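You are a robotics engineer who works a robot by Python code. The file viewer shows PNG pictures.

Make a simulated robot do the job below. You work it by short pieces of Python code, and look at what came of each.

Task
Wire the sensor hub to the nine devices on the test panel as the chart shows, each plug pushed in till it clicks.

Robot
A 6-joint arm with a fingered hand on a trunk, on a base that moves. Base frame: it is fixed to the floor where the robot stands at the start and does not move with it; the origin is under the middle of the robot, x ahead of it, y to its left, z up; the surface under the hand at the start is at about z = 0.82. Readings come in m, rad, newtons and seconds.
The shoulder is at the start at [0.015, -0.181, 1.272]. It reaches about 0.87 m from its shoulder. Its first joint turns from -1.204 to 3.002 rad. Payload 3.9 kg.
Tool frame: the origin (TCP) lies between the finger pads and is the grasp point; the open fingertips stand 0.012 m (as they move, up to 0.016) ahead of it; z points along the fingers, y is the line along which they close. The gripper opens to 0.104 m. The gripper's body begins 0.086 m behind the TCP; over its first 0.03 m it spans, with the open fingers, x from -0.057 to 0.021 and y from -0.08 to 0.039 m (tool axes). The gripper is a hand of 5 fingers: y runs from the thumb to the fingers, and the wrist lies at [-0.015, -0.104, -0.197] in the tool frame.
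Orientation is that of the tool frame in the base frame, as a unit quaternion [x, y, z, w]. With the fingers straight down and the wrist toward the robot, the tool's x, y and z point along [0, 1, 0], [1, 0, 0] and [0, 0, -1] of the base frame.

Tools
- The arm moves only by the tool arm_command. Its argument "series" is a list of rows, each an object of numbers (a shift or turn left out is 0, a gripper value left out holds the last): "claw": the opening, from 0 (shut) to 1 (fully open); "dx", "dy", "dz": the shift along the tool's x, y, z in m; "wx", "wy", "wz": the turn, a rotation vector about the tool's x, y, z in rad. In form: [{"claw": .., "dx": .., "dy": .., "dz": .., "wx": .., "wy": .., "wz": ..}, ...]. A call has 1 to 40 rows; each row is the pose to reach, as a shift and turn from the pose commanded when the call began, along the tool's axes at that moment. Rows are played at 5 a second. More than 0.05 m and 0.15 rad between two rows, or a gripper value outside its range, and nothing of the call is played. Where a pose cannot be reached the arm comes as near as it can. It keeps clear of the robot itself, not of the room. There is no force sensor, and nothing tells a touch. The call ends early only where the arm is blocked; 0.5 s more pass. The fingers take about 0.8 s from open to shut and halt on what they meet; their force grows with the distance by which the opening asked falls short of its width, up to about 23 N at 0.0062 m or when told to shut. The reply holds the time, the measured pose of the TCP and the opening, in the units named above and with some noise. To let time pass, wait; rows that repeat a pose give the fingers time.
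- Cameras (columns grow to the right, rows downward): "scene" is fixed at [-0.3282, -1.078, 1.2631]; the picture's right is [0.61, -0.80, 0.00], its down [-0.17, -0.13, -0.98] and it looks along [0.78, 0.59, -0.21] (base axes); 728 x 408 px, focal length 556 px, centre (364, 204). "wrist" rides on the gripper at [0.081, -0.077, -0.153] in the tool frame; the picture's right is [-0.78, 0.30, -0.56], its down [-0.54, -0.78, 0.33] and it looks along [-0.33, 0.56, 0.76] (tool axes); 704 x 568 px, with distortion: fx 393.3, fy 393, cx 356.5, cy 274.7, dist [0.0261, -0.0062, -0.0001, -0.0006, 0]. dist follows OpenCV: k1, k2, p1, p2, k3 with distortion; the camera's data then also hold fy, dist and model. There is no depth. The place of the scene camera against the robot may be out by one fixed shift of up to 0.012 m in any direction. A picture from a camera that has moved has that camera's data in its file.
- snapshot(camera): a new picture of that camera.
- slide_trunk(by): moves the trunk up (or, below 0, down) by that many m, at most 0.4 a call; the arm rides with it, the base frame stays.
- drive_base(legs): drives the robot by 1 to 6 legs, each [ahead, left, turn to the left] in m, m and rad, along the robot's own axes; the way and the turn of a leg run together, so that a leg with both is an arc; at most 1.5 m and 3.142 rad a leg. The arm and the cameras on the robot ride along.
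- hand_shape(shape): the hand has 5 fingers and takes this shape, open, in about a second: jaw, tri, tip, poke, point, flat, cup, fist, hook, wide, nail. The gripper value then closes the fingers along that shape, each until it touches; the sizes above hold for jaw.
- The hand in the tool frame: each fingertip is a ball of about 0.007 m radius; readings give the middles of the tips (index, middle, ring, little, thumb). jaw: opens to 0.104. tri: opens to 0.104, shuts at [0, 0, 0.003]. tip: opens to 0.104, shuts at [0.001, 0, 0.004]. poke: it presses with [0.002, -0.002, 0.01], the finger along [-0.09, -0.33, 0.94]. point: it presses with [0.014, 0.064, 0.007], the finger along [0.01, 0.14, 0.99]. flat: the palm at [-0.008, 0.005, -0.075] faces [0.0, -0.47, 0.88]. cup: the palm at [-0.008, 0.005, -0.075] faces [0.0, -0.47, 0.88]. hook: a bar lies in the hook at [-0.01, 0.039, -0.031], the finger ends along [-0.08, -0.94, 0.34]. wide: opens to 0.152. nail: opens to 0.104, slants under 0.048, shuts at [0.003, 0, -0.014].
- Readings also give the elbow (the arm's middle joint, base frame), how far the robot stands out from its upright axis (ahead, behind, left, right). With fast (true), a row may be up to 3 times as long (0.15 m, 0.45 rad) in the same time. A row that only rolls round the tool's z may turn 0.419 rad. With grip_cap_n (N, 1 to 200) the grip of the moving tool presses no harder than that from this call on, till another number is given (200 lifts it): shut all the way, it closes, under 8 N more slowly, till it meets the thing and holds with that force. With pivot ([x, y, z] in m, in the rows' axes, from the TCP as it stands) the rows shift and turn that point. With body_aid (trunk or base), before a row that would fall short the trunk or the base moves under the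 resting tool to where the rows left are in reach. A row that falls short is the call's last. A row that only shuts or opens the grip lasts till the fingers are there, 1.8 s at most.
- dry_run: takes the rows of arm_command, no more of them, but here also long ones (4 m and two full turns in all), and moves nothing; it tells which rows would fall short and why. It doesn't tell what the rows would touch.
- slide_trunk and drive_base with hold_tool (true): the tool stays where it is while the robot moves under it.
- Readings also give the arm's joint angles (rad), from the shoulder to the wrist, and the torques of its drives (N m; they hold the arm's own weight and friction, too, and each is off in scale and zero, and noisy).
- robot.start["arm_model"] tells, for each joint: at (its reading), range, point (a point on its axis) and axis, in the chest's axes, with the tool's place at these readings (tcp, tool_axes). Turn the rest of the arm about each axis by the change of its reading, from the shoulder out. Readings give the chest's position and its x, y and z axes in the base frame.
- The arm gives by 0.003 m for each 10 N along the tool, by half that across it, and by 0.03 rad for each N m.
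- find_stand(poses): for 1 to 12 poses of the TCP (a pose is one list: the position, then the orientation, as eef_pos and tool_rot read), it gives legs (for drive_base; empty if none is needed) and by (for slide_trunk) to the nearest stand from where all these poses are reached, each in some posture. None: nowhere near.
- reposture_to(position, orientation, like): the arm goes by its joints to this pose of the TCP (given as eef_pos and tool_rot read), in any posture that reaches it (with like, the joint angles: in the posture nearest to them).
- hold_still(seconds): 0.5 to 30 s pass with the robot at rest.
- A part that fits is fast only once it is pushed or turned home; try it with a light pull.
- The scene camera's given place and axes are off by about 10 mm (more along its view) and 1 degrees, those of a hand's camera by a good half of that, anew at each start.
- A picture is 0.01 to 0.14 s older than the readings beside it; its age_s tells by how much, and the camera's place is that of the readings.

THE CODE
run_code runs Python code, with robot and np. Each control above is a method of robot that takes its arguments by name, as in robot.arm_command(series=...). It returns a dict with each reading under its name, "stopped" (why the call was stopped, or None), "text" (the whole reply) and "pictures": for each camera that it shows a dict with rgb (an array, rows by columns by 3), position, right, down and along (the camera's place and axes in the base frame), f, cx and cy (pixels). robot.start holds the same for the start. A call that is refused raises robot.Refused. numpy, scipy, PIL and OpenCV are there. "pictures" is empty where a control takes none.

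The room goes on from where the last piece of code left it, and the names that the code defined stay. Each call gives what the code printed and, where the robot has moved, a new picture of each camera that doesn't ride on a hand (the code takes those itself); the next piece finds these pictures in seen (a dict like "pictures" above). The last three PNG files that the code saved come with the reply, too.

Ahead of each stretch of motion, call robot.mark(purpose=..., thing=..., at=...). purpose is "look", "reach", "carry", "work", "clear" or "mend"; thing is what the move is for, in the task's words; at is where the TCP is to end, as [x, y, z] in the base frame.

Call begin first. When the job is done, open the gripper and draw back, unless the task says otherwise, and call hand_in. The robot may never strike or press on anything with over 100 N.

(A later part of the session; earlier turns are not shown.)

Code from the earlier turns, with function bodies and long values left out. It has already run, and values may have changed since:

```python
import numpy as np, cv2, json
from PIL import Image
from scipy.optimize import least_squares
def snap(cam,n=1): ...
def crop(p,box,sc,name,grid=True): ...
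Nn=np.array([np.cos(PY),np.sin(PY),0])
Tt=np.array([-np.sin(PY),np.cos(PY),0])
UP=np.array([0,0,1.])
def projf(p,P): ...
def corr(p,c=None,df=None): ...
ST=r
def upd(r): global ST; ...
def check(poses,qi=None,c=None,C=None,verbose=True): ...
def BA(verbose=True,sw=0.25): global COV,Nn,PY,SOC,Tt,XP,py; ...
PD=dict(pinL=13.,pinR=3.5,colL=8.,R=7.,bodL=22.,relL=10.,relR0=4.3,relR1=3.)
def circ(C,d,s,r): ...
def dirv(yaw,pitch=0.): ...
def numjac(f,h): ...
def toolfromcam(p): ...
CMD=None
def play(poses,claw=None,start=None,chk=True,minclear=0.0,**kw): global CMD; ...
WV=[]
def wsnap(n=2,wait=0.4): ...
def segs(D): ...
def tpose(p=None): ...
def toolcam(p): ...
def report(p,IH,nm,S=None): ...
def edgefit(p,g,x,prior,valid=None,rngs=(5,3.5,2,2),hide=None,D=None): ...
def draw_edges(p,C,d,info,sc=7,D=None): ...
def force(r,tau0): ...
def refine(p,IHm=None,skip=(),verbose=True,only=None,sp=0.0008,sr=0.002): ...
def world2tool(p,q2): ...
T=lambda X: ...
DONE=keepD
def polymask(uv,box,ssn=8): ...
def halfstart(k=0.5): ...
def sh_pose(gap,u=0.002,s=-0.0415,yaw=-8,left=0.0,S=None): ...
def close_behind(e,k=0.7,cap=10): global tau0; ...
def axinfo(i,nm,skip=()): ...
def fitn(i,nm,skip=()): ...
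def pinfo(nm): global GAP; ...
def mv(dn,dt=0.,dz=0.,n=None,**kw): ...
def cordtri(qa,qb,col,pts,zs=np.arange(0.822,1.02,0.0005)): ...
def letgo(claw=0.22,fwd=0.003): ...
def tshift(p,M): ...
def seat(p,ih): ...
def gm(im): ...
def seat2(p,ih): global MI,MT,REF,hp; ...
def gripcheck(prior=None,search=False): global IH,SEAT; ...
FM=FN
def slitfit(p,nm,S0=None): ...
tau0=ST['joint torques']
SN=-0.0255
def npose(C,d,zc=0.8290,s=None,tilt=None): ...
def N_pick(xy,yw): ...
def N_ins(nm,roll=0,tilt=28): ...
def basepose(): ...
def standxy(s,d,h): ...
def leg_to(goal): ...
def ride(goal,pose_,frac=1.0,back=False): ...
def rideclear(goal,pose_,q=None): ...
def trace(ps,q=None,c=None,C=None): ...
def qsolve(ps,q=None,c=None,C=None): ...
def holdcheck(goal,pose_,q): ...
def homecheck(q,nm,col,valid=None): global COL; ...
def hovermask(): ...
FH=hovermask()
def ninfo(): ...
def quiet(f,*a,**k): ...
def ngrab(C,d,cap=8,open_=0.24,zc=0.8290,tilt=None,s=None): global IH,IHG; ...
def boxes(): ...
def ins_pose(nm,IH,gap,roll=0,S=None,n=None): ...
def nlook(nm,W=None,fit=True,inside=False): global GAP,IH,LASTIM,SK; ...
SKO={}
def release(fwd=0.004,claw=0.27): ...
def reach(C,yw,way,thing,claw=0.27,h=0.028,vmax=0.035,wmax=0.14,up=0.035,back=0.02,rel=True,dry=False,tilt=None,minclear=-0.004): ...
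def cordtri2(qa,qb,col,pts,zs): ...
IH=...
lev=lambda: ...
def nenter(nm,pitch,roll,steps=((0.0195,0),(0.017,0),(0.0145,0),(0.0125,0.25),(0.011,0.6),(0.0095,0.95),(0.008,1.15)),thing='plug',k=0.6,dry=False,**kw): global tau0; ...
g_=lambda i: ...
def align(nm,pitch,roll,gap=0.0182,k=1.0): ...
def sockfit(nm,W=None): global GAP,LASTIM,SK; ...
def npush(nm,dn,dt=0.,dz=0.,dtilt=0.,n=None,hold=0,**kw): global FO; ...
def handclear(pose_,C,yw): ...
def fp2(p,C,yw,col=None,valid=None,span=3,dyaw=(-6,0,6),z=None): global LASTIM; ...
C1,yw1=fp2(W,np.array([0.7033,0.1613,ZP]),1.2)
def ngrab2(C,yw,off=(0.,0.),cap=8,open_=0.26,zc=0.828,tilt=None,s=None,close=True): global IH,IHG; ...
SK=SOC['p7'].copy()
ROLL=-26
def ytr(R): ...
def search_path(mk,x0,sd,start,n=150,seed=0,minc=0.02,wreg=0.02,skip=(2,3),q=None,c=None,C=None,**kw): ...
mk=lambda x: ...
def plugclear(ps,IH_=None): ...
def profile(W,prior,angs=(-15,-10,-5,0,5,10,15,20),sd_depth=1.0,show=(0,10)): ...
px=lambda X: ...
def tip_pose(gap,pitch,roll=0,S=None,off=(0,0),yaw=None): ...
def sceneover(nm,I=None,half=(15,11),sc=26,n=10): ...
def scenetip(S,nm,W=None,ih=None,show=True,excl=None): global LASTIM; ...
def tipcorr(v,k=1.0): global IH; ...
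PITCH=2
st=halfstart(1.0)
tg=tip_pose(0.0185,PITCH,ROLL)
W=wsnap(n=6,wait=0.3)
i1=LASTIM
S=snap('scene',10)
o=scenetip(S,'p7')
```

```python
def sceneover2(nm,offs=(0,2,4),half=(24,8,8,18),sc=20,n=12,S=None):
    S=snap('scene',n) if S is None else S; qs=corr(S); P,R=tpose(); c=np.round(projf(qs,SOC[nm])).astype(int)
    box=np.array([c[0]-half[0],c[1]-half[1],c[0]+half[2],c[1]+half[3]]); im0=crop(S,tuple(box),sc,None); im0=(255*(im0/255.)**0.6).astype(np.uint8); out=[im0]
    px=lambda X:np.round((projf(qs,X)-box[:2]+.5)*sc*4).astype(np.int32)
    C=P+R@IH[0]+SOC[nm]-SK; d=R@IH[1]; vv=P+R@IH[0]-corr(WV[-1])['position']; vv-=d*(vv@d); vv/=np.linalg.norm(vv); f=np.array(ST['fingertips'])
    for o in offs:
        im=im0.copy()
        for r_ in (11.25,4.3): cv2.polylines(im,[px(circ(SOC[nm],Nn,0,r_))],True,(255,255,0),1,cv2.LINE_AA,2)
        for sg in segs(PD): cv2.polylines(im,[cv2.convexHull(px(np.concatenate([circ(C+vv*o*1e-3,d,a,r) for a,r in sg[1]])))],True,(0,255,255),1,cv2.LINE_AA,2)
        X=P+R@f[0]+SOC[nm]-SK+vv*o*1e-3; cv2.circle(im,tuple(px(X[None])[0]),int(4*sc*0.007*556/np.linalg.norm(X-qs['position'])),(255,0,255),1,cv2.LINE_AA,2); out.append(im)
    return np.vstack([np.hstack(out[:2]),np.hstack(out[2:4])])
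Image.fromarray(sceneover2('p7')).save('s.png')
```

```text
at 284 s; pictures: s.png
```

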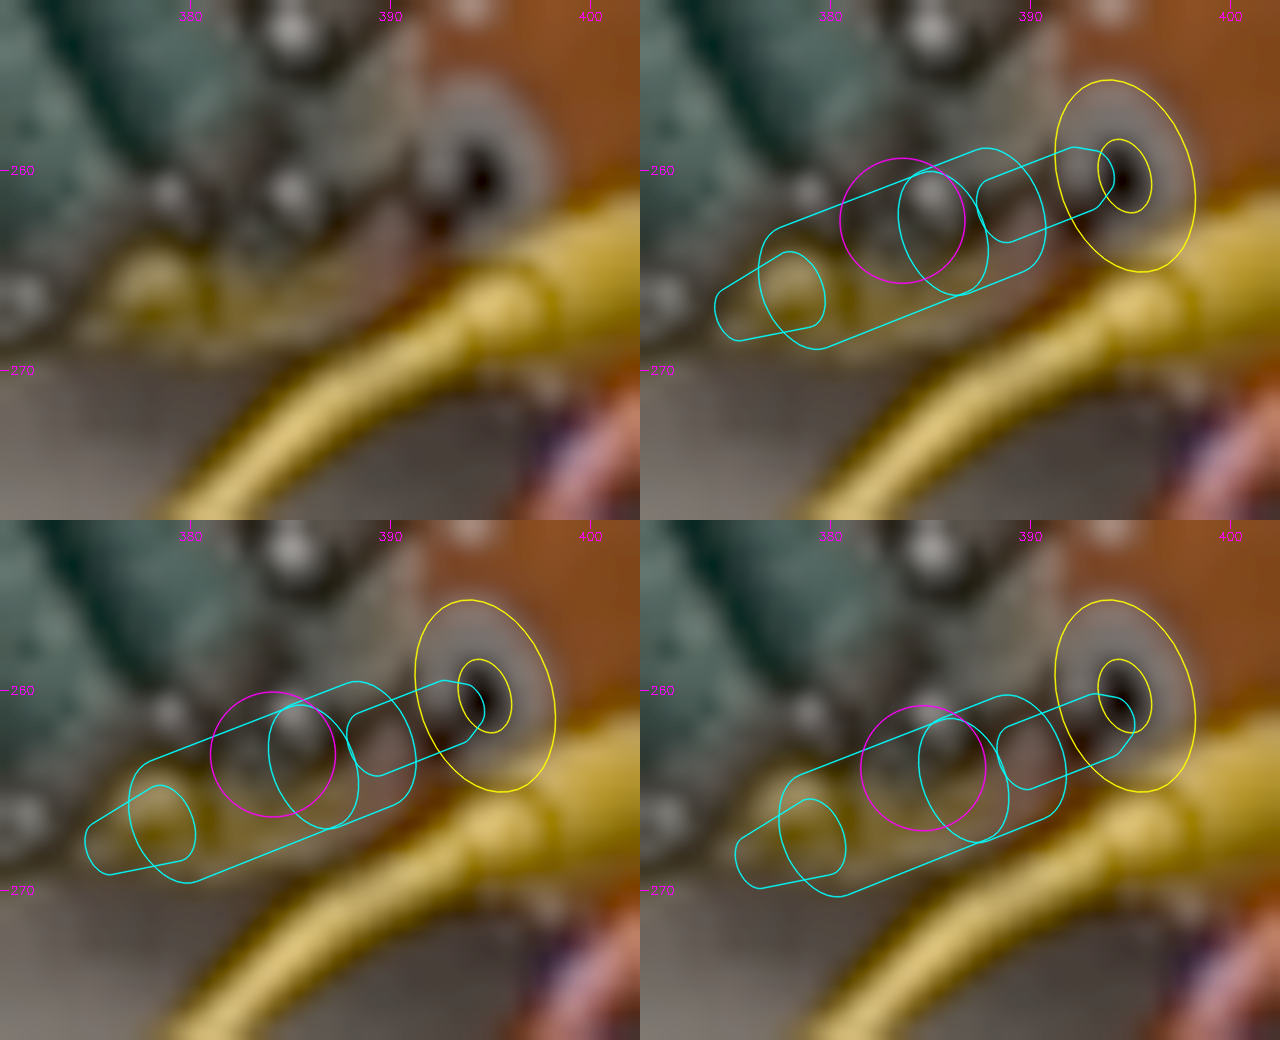

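```python
def truthfit(W,C,d,valid,hide=None):
    P,R=toolfromcam(W); q=toolcam(W); C0=R.T@(C-P); d0=R.T@d; G0=C0+d0*SN; vv=G0-q['position']; vv-=d0*(vv@d0); vv/=np.linalg.norm(vv); a=np.cross(d0,vv)
    def g(x):
        d=d0+a*np.radians(x[3])+vv*np.radians(x[4]); d/=np.linalg.norm(d); return G0+(d0*x[0]+a*x[1]+vv*x[2])*1e-3-d*SN,d
    for a0 in (-6,0,6):
        x,info=edgefit(q,g,np.array([0,0,0,0,a0],float),lambda x:[x[2]/1.0],valid,rngs=(3,2,2),hide=hide); e,w,I,res=info
        print(a0,x.round(1),'score %.1f'%(w*np.exp(-0.5*(res/0.5)**2)).sum(),'view angle %.1f'%np.degrees(np.arcsin((C0-q['position'])@d0/np.linalg.norm(C0-q['position']))))
    return draw_edges(q,*g(x),info,sc=7)
print('hover'); a1=truthfit(WV[124],C1,dirv(np.radians(yw1)),FH)
print('far'); truthfit(WV[123],C1,dirv(np.radians(yw1)),FH)
print('p8'); W8=WV[121]; q8,ob=refine(W8,None,skip=DONE,verbose=False); Rw,tw=world2tool(W8,q8); P,R=toolfromcam(W8)
a2=truthfit(W8,P+R@(Rw@SOC['p8']+tw),R@Rw@Nn,FM,hide=lambda P_,T,I:(I//2!=4)&(I//2!=0))
print('now'); P,R=tpose(); a3=truthfit(WV[-1],P+R@IH[0],R@IH[1],FM)
Image.fromarray(a1).save('a.png'); Image.fromarray(a2).save('b.png'); Image.fromarray(a3).save('c.png')
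```

```text
hover
-6 [-0.3  0.  -3.3 -0.   1.4] score 77.0 view angle 4.5
0 [-0.3  0.  -3.4 -0.   1.4] score 77.1 view angle 4.5
6 [-0.3  0.  -3.4 -0.   1.4] score 77.0 view angle 4.5
far
-6 [ 1.4 -1.1  0.6  0.3 -0.6] score 89.9 view angle 11.3
0 [ 1.4 -1.1  0.5  0.3 -0.5] score 88.3 view angle 11.3
6 [ 1.4 -1.1  0.7  0.3 -0.7] score 88.3 view angle 11.3
p8
-6 [-0.5 -0.1 -0.1 -0.7  4.6] score 33.6 view angle 8.6
0 [ 0.4  0.1 -5.2 -0.3 -7.6] score 39.1 view angle 8.6
6 [-0.5 -0.1 -0.1 -0.7  4.7] score 33.6 view angle 8.6
now
-6 [ 0.  0.  0. -0. -0.] score 62.1 view angle 7.5
0 [-0.   0.   0.  -0.  -0.1] score 61.9 view angle 7.5
6 [-0.   0.   0.  -0.  -0.1] score 61.8 view angle 7.5
at 284 s; pictures: a.png, b.png, c.png
```

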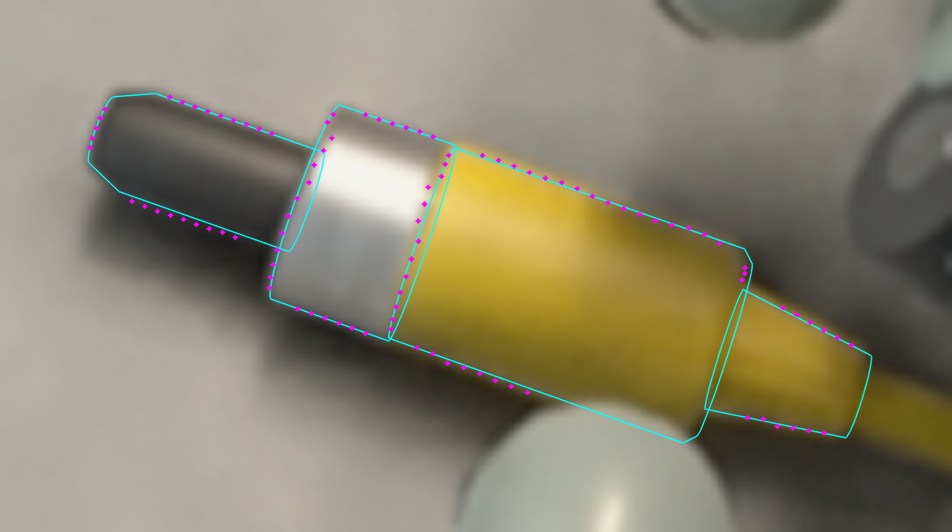

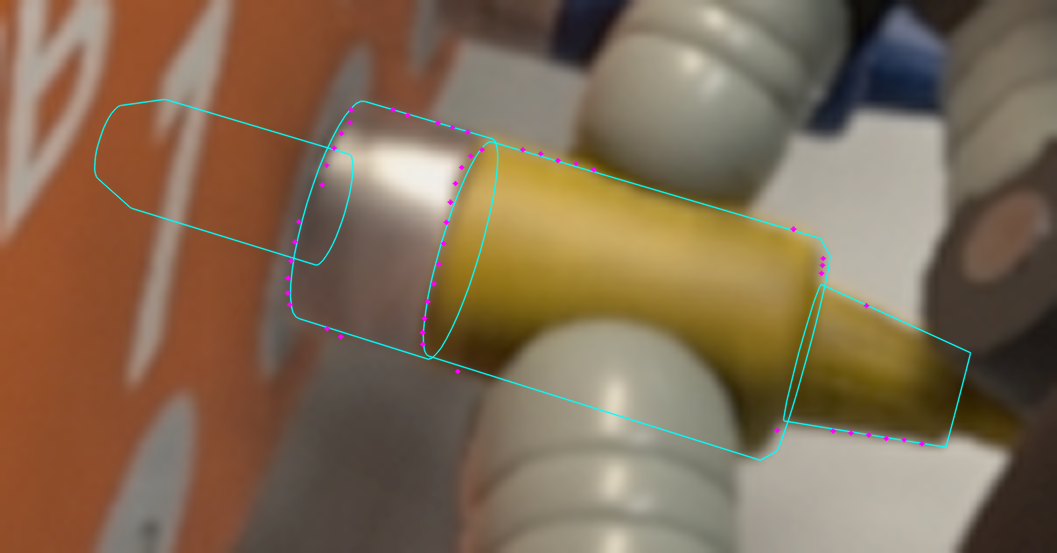

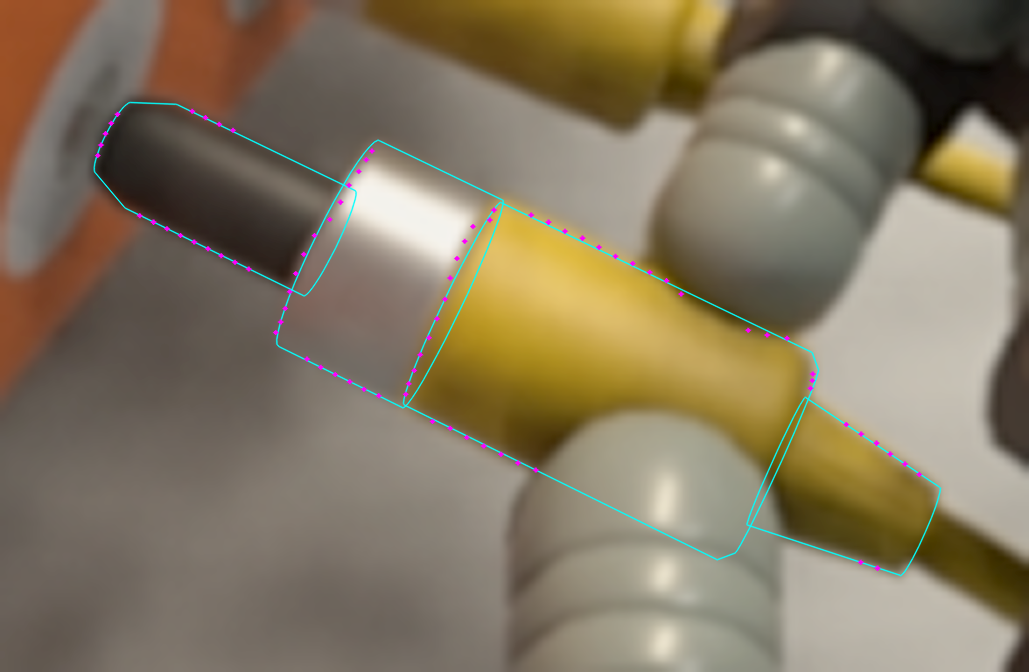

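```python
P,R=tpose(); d=R@IH[1]; vv=P+R@IH[0]-corr(WV[-1])['position']; vv-=d*(vv@d); vv/=np.linalg.norm(vv)
tipcorr(vv*0.0036); report(WV[-1],IH,'p7',SK); PITCH=1; YAWP=-4; IHk=IH
print(ytr(tip_pose(0.017,PITCH,ROLL)[1]))
nenter('p7',PITCH,ROLL,steps=((0.0178,0),(0.0168,0),(0.0155,0),(0.014,0),(0.013,0.1)),thing='yellow plug for port 7',k=1.0)
Image.fromarray(LASTIM).save('a.png'); Image.fromarray(sceneover('p7',n=6)).save('s.png')
```

```text
collar (n,t,z) mm [-18.59  -0.56  -1.81] tip [-2.62 -1.47 -1.66] yaw,pitch deg [-3.27  0.55]
[ -5.3953  29.8646 -25.906 ]
force [ 4.8 -0.  -1. ] pose err [-3.5 -2.3 -0.3] clear (0.01, 'plug p8', 9, 0)
t 285.6 plug z 0.8693 tips above plug 4.1 3.6 tips s -24.6 y plug -2.2 tips 8.9 -13.4 level at tilt 31.0 yaw 1.0 reading 6.4
rings ['p6'] score 64 socket - model [-2.   0.4 -1.3]
collar (n,t,z) mm [-16.33   2.33  -0.57] tip [-0.4   3.81 -0.92] yaw,pitch deg [ 5.31 -1.25]
at 286 s; pictures: scene, a.png, s.png
```

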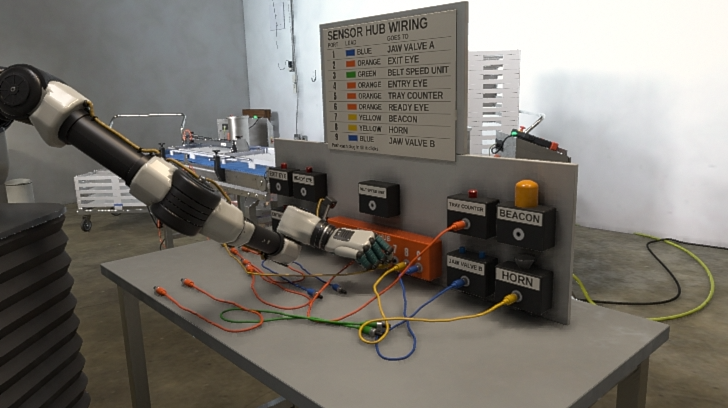

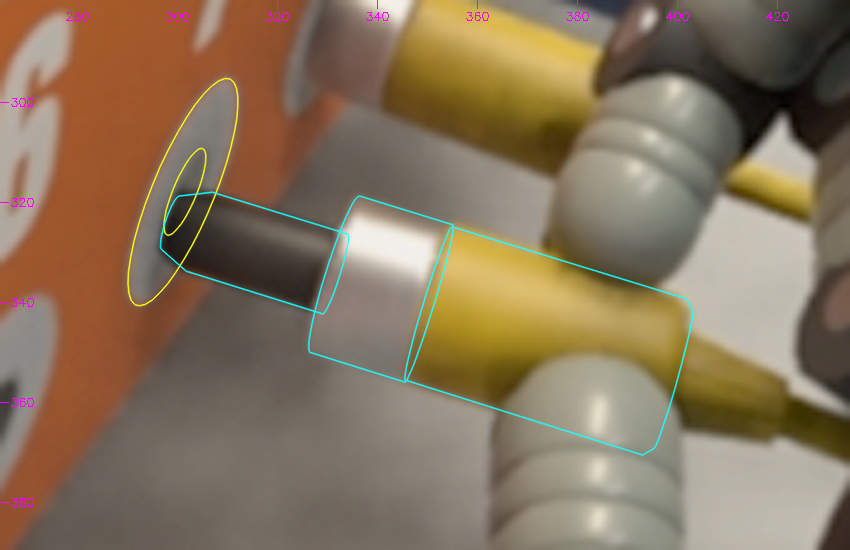

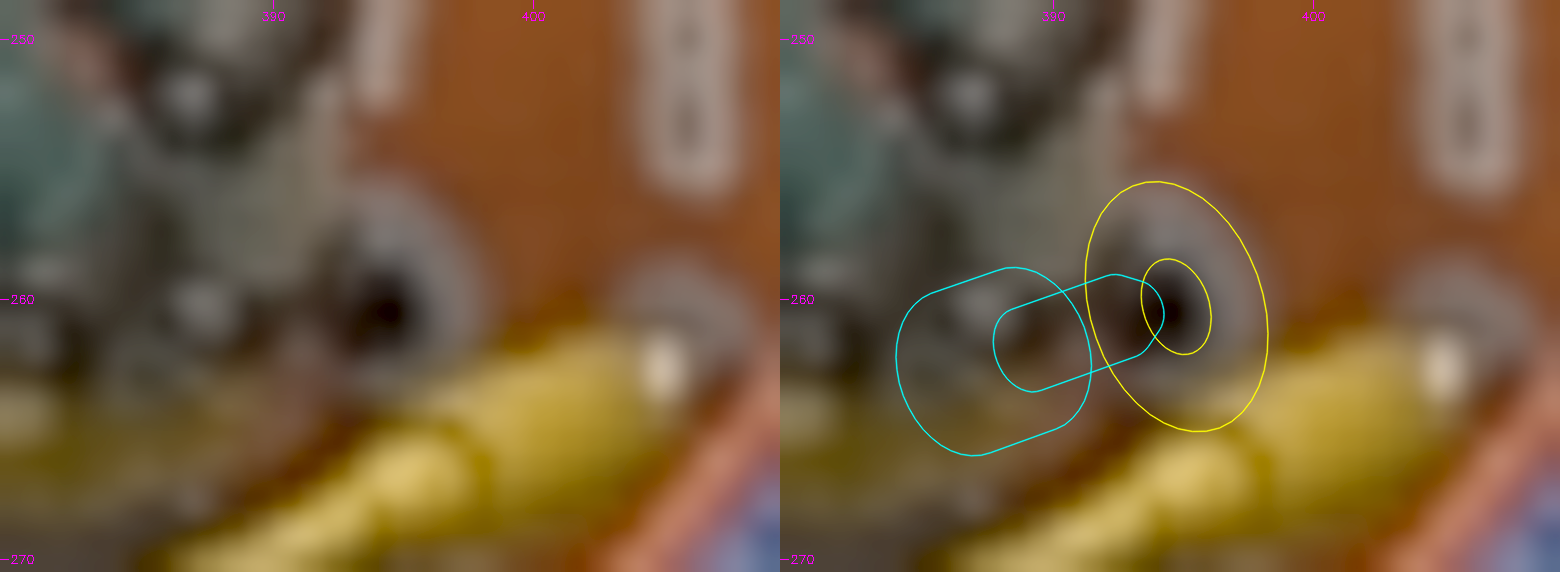

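```python
robot.mark(purpose='mend',thing='yellow plug for port 7',at=tpose()[0].tolist())
SK=SOC['p7']+np.array([Nn,Tt,UP]).T@np.array([-0.5,0.5,-0.5])*1e-3
PITCH=0; YAWP=2; c0=CMD; tg=tip_pose(0.0183,PITCH,ROLL); print(ytr(tg[1]),(np.array([Nn,Tt,UP])@(tg[0]-c0[0])*1e3).round(1))
quiet(play,[(c0[0]-Nn*0.0045,c0[1]),tg,tg],start=c0,minclear=-0.003); W=wsnap(n=4,wait=0.2); print('pose err',(np.array([Nn,Tt,UP])@(tpose()[0]-CMD[0])*1e3).round(1)); nlook('p7'); i1=LASTIM
S=snap('scene',8); o=scenetip(S,'p7'); Image.fromarray(i1).save('a.png'); Image.fromarray(sceneover2('p7',S=S,offs=(-2,0,2))).save('s.png')
```

```text
[ -9.3683  30.5135 -25.996 ] [-4.4 -3.7  1.1]
pose err [-0.2 -2.3 -0.1]
t 286.8 plug z 0.8706 tips above plug 3.8 3.3 tips s -25.2 y plug -2.7 tips 8.9 -13.4 level at tilt 32.0 yaw -0.3 reading 5.7
rings ['p6', 'p7'] score 63 socket - model [ 0.2 -0.9 -0.2]
collar (n,t,z) mm [-18.73  -1.48  -0.1 ] tip [-2.73 -1.38 -0.3 ] yaw,pitch deg [ 0.36 -0.72]
scene: ring px [-0.47 -0.19] pin farther from hand cam by 6.70 +- 1.80 mm, blur 1.14 rms 9.5 -> tip (n,t,z) [-2.76 -6.58 -4.54]
at 291 s; pictures: scene, a.png, s.png
```

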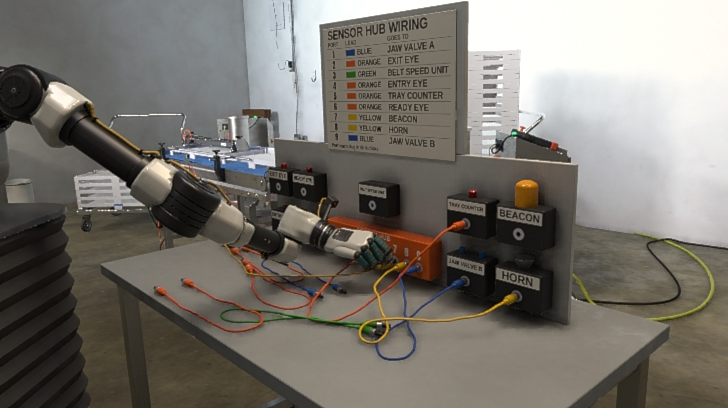

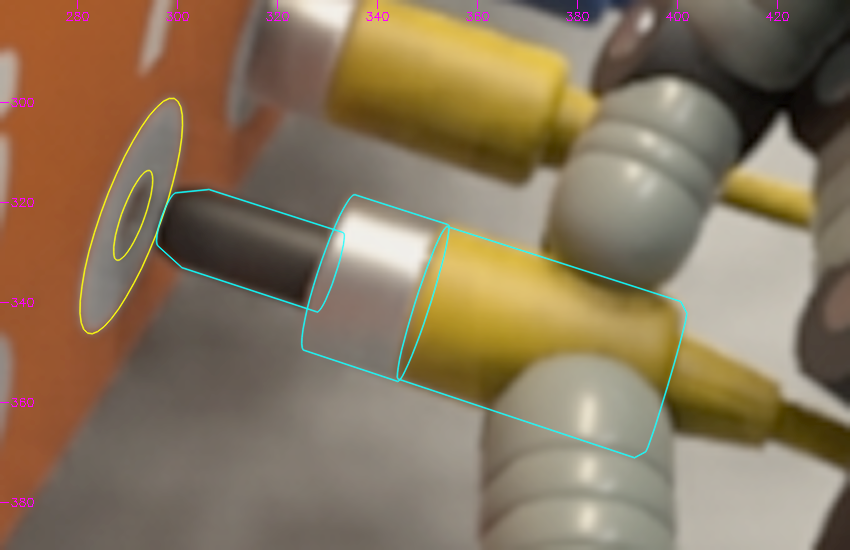

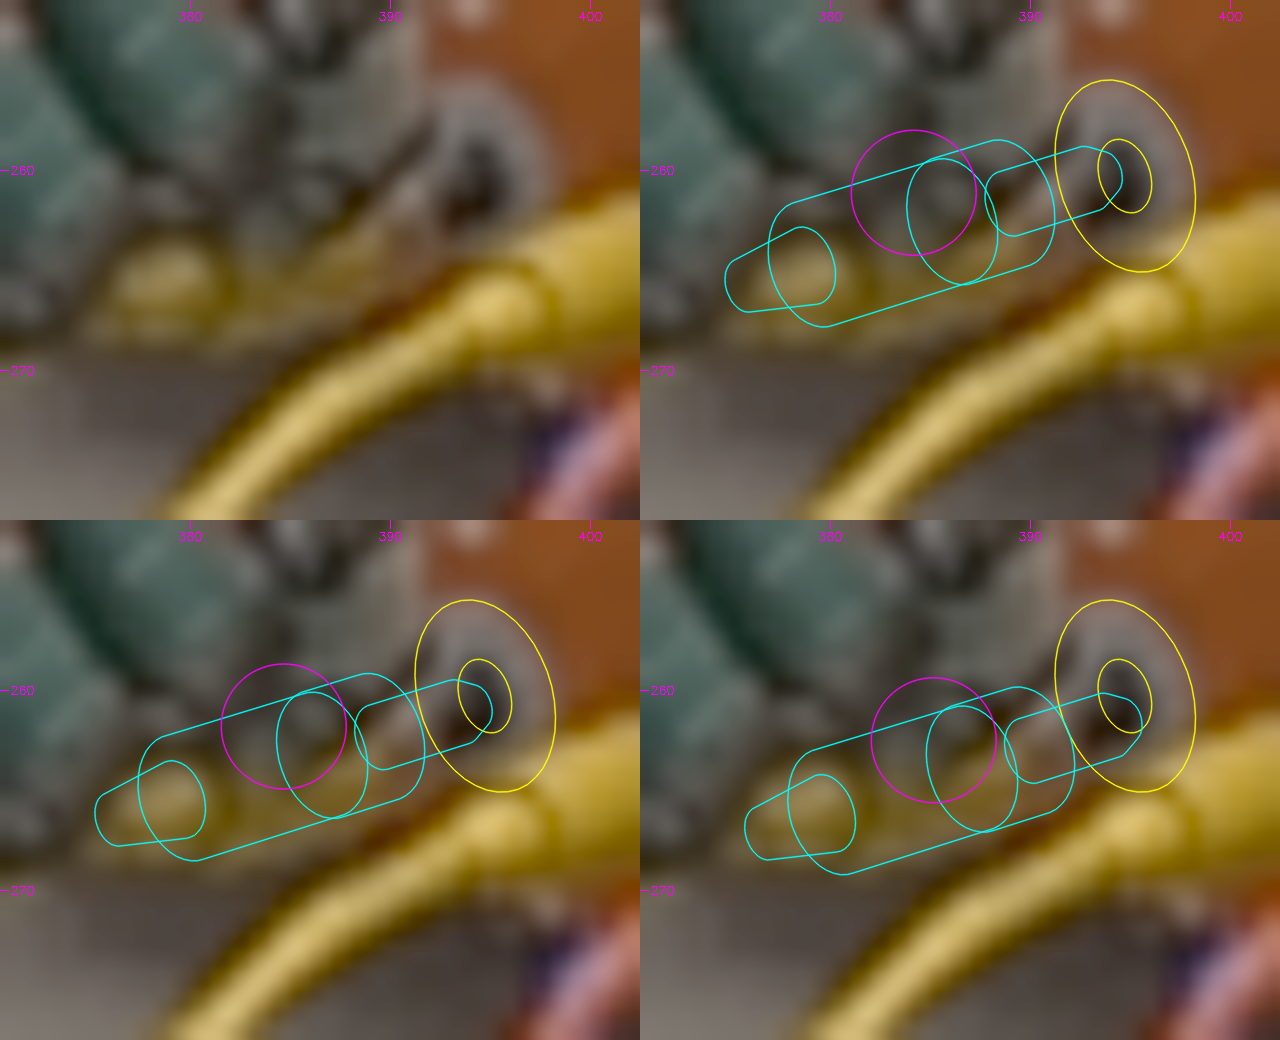

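```python
def viewv():
    P,R=tpose(); d=R@IH[1]; vv=P+R@IH[0]-corr(WV[-1])['position']; vv-=d*(vv@d); return vv/np.linalg.norm(vv)
def tipnow():
    P,R=tpose(); return np.array([Nn,Tt,UP])@(P+R@(IH[0]+IH[1]*0.016)-SK)*1e3
def nudge(nm,gap,dep=0.,k=1.0,look=True):
    """pure shift that puts the tip on the axis at this gap (dep: tip is that much farther from the hand camera than fitted)"""
    global CMD
    B=np.array([Nn,Tt,UP]); e=tipnow()*1e-3+B@viewv()*dep; mvv=B.T@(np.array([0.016-gap,0,0])-e)*k; st=tpose(); tg=(st[0]+mvv,st[1])
    quiet(play,[tg,tg],start=st,minclear=-0.003); wsnap(n=4,wait=0.2); print('asked',(B@mvv*1e3).round(1),'pose err',(B@(tpose()[0]-tg[0])*1e3).round(1))
    if look: nlook(nm); print('tip with depth',(tipnow()+B@viewv()*dep*1e3).round(1))
nudge('p7',0.0172,dep=0.0015); i1=LASTIM
S=snap('scene',8); Image.fromarray(i1).save('a.png'); Image.fromarray(sceneover2('p7',S=S,offs=(-2,0,2))).save('s.png')
```

```text
asked [1.5 2.5 1.3] pose err [-1.1  1.1 -0.5]
t 291.0 plug z 0.8713 tips above plug 3.8 3.3 tips s -25.1 y plug -2.8 tips 8.9 -12.8 level at tilt 31.8 yaw -2.4 reading 5.6
rings ['p6', 'p7'] score 61 socket - model [-0.2  0.3 -0.6]
collar (n,t,z) mm [-17.57   0.22   1.39] tip [-1.57 -0.18  1.46] yaw,pitch deg [-1.44  0.24]
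tip with depth [-1.6 -1.3  0.5]
at 291 s; pictures: scene, a.png, s.png
```

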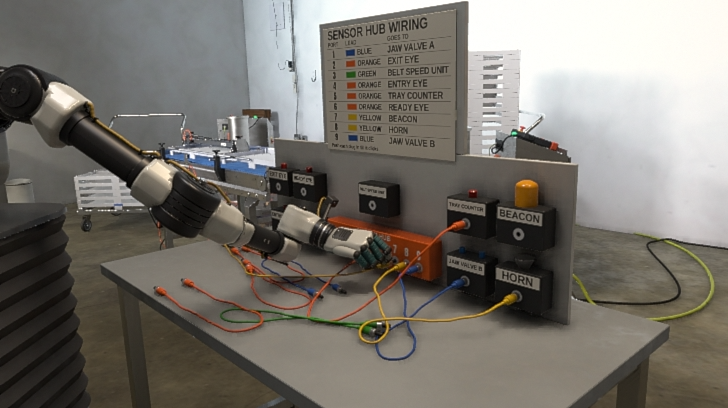

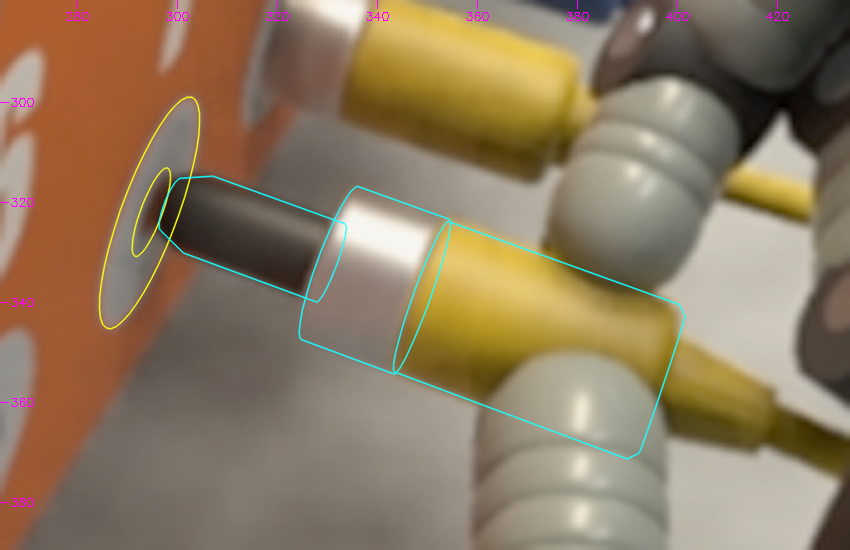

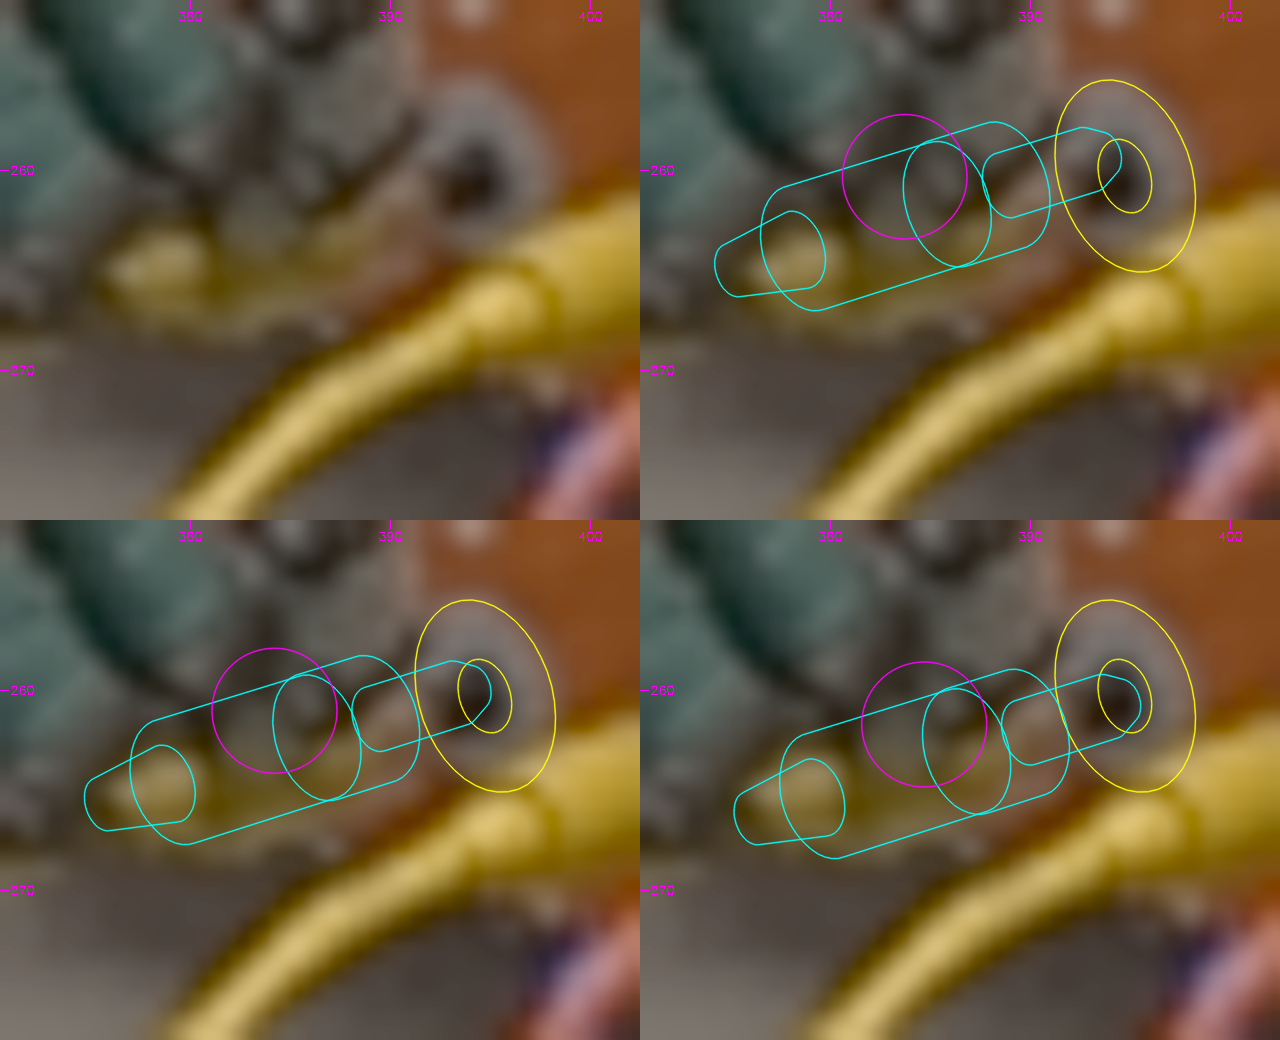

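```python
def feed(nm,rows,thing,inside=1,**kw):
    """relative shifts (n,t,z in mm) from where the hand is"""
    global tau0
    B=np.array([Nn,Tt,UP]); st=tpose(); ps=[(st[0]+B.T@np.array(r_)*1e-3,st[1]) for r_ in rows]; tau0=ST['joint torques']
    robot.mark(purpose='work',thing=thing,at=(ps[-1][0]+Nn*0.01).tolist())
    r=quiet(play,ps,start=st,minclear=-0.003,**kw); wsnap(wait=0.2)
    print('force',force(r,tau0),'pose err',(B@(tpose()[0]-CMD[0])*1e3).round(1),'clear',check([tpose()],verbose=False)['clear']); return nlook(nm,inside=inside)
feed('p7',[(0.6,1.6,-0.4),(1.6,1.6,-0.4),(3,1.6,-0.4),(4.5,1.4,-0.5),(6,1.0,-0.6)],'yellow plug for port 7')
Image.fromarray(LASTIM).save('a.png')
```

```text
force [ 2.7  0.7 -0.4] pose err [-0.2  0.5  1. ] clear (0.01, 'plug p8', 9, 0)
t 292.5 plug z 0.8715 tips above plug 4.1 3.5 tips s -25.0 y plug -2.7 tips 8.9 -12.8 level at tilt 32.9 yaw -2.4 reading 5.7
rings ['p6'] score 61 socket - model [ 0.   0.4 -0.4]
collar (n,t,z) mm [-12.2    1.14   0.92] tip [3.79 0.58 0.72] yaw,pitch deg [-2.   -0.74]
at 293 s; pictures: scene, a.png
```

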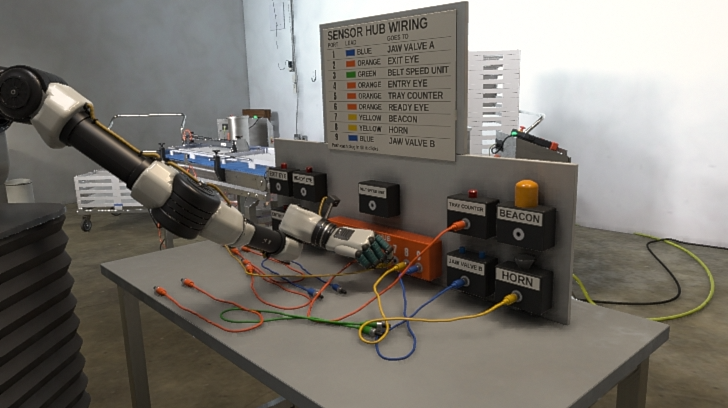

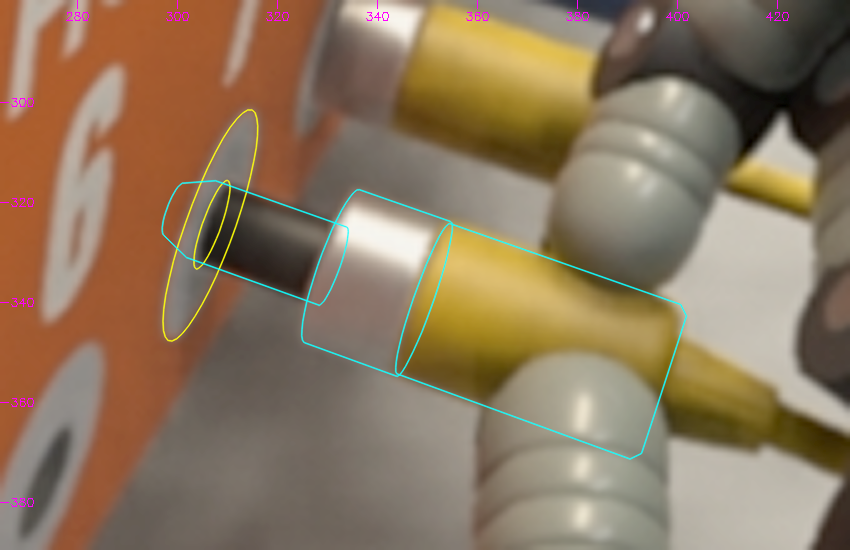

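```python
x=npush('p7',0.0072,-0.0010,-0.0006,dtilt=2,n=4,claw=0,grip_cap_n=12); Image.fromarray(LASTIM).save('a.png'); print(ST['finger_gap'],ST['fingertips'],ytr(tpose()[1]))
```

```text
t 293.8 force [ 7.8 -0.9 -1.7] pose err [-1.7 -0.8  1.3] clear (0.008, 'plug p8', 9, 0)
gap 7.1 slant -0.2 (nose toward t 0.63 z -0.77) side 0.0 tips mid (n,t,z) [-31.1   1.9   3.8] rings 1
0.0063 [[0.0049, 0.0089, -0.0139], [-0.0074, -0.0016, -0.0591], [-0.0245, -0.0037, -0.0659], [-0.0374, -0.0066, -0.0703], [0.0029, -0.0135, -0.0144]] [ -9.523   32.872  -25.8714]
at 294 s; pictures: scene, a.png
```

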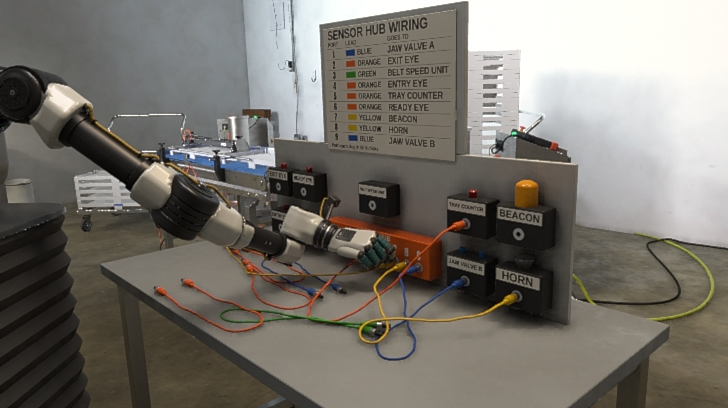

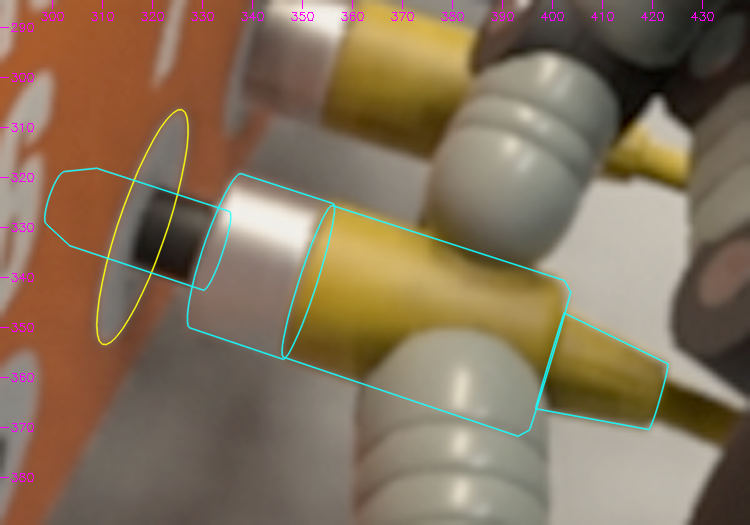

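```python
x=npush('p7',0.0105,-0.0002,-0.0012,n=3,claw=0,grip_cap_n=22); Image.fromarray(LASTIM).save('a.png'); print(ST['finger_gap'],ST['fingertips'],ytr(tpose()[1]))
```

```text
t 294.9 force [13.1 -1.4 -3.9] pose err [-4.2  0.4  2.4] clear (0.006, 'boot p5', 1, 0)
gap 5.2 slant -0.9 (nose toward t 0.63 z -0.77) side -0.5 tips mid (n,t,z) [-23.    2.2   4.6] rings 1
0.0067 [[0.0049, 0.0089, -0.0139], [-0.0074, -0.0016, -0.0591], [-0.0245, -0.0037, -0.0659], [-0.0374, -0.0066, -0.0703], [0.0028, -0.0132, -0.0149]] [ -9.5215  32.8907 -25.9991]
at 295 s; pictures: scene, a.png
```

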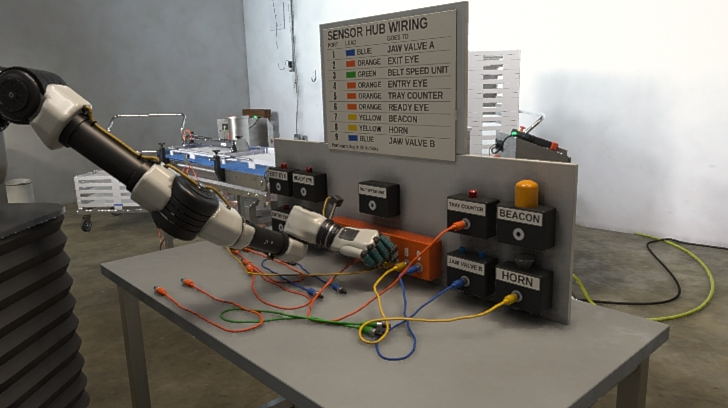

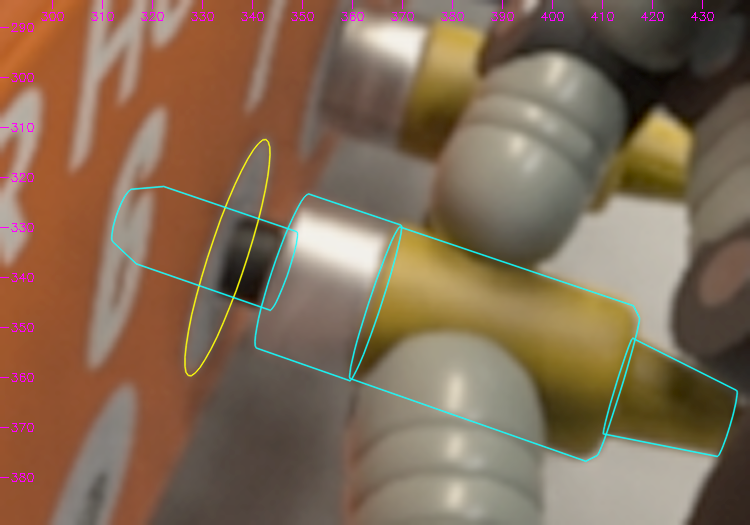

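```python
def tipsmid(nm):
    W=WV[-1]; q2,ob=refine(W,IH,skip=DONE+[nm],verbose=False); Rw,tw=world2tool(W,q2); f=np.array(W['st']['fingertips']); S0=SOC[nm]+SKO.get(nm,0)
    return np.array([Nn,Tt,UP])@Rw.T@((f[0]+f[4])/2-(Rw@S0+tw))
def regrip(nm,target,open_=0.14,relax=0.0045,thing='plug'):
    B=np.array([Nn,Tt,UP]); m=tipsmid(nm); c0=CMD; a=(c0[0]-Nn*relax,c0[1]); tg=(tpose()[0]+B.T@(np.array(target)*1e-3-m),c0[1]); print('shift',(B@(tg[0]-a[0])*1e3).round(1),check([tg],verbose=False)['clear'])
    robot.mark(purpose='work',thing=thing,at=tg[0].tolist())
    quiet(play,[a,a,((a[0]+tg[0])/2,a[1]),tg],start=c0,claw=[0.0,open_,open_,open_],minclear=-0.004); wsnap(wait=0.2); print('pose err',(B@(tpose()[0]-CMD[0])*1e3).round(1)); return sockfit(nm)
x=regrip('p7',(-33.5,-0.2,-0.5),thing='yellow plug for port 7'); Image.fromarray(LASTIM).save('a.png'); Image.fromarray(WV[-1]['rgb']).save('w.png')
```

```text
shift [-10.2  -2.   -2.7] (0.003, 'plug p8', 9, 0)
pose err [ 1.6  0.2 -1.2]
gap 5.0 slant -0.6 (nose toward t 0.62 z -0.78) side 0.3 tips mid (n,t,z) [-32.7  -0.8  -1.9] rings 1
at 297 s; pictures: scene, a.png, w.png
```

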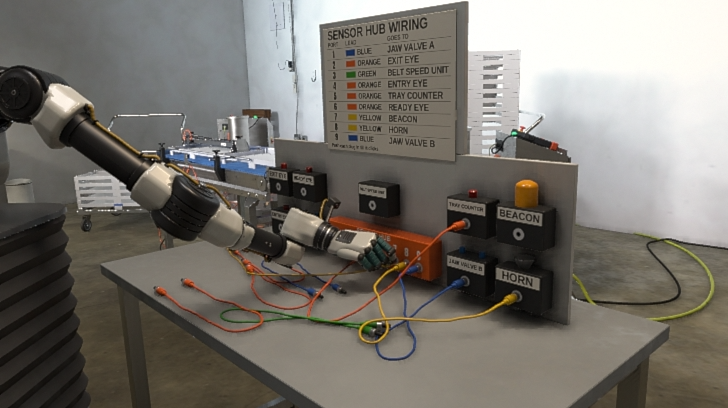

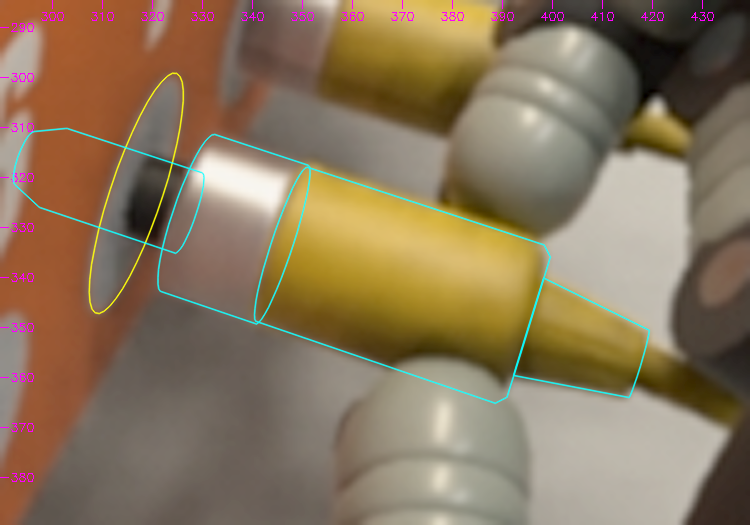

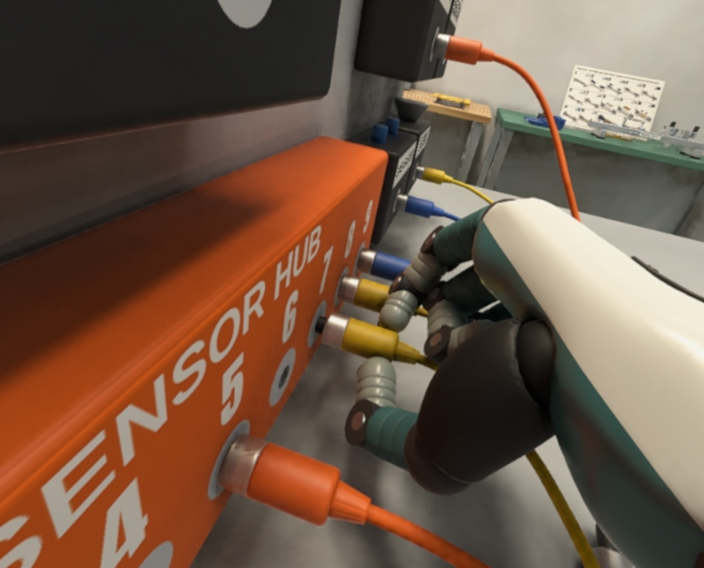

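```python
tau0=ST['joint torques']; r=upd(robot.arm_command(series=[{'claw':0.0}],grip_cap_n=24))
x=npush('p7',0.0105,0.0006,0.0004,n=3,claw=0,grip_cap_n=24); Image.fromarray(LASTIM).save('a.png'); print(ST['finger_gap'],ST['fingertips'])
```

```text
t 298.3 force [16.3 -3.5 -1.3] pose err [-6.9 -0.8 -0.4] clear (0.003, 'plug p8', 9, 0)
gap -1.6 slant -1.1 (nose toward t 0.62 z -0.78) side -0.6 tips mid (n,t,z) [-31.   -0.9  -1.2] rings 1
0.0097 [[0.0036, 0.0105, -0.014], [-0.0089, -0.0028, -0.0579], [-0.0243, -0.0056, -0.0652], [-0.0357, -0.0065, -0.0697], [0.0006, -0.0131, -0.0155]]
at 298 s; pictures: scene, a.png
```

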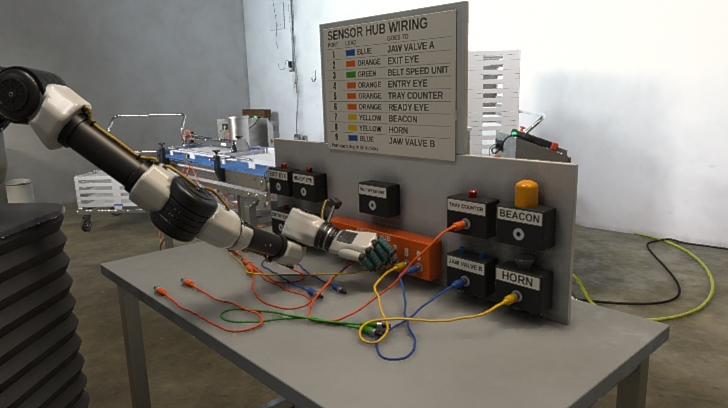

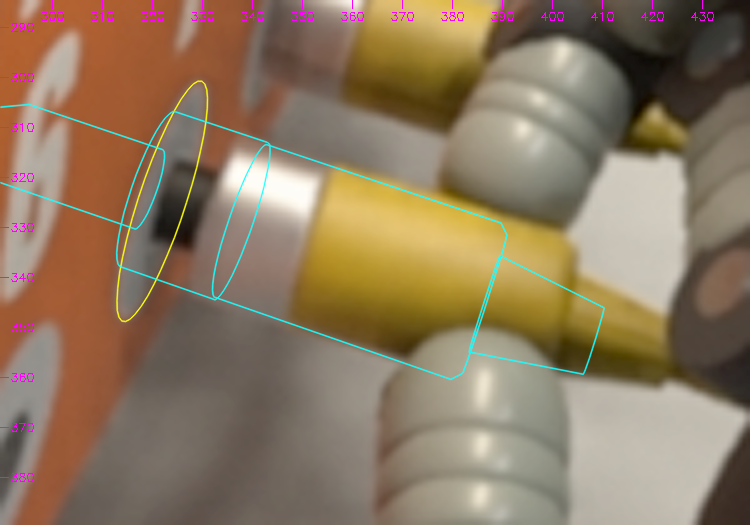

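```python
x=npush('p7',0.003,0.0012,0.0004,n=2,claw=0,grip_cap_n=24); Image.fromarray(LASTIM).save('a.png'); print(ST['finger_gap'],ST['fingertips'])
```

```text
t 298.9 force [18.8 -2.   0.4] pose err [-7.1 -0.4 -1.5] clear (0.002, 'plug p8', 9, 0)
gap 5.1 slant 3.2 (nose toward t 0.62 z -0.78) side 0.8 tips mid (n,t,z) [-29.7  -0.3  -0.6] rings 1
0.0098 [[0.0036, 0.0105, -0.014], [-0.0094, -0.002, -0.0579], [-0.0248, -0.0041, -0.0657], [-0.0365, -0.0054, -0.072], [0.0002, -0.0133, -0.0166]]
at 299 s; pictures: scene, a.png
```

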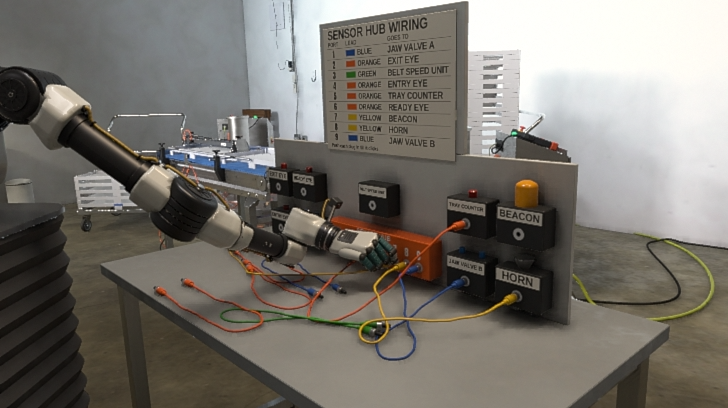

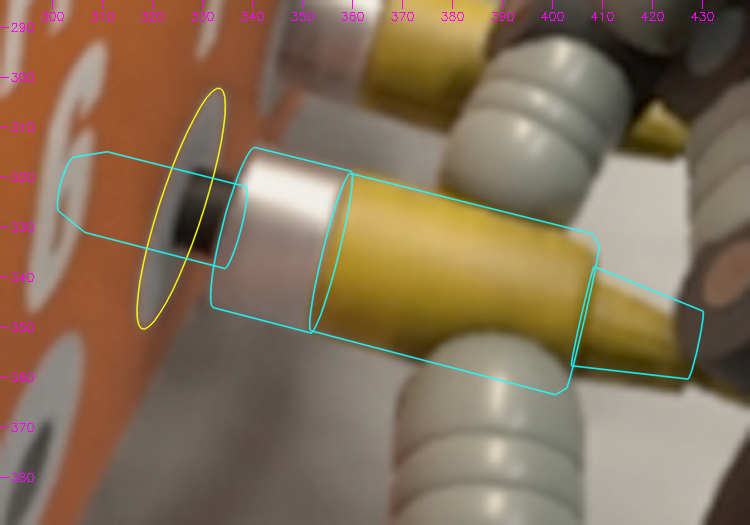

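```python
x=regrip('p7',(-43.5,0.0,-0.3),relax=0.007,open_=0.135,thing='yellow plug for port 7'); Image.fromarray(LASTIM).save('a.png'); Image.fromarray(WV[-1]['rgb']).save('w.png')
```

```text
shift [-13.9  -0.1  -1.3] (0.007, 'boot p8', 9, 0)
pose err [ 0.3 -0.8  0.2]
gap 5.0 slant 0.0 (nose toward t 0.62 z -0.78) side 0.3 tips mid (n,t,z) [-42.9  -1.1  -0.9] rings 1
at 301 s; pictures: scene, a.png, w.png
```

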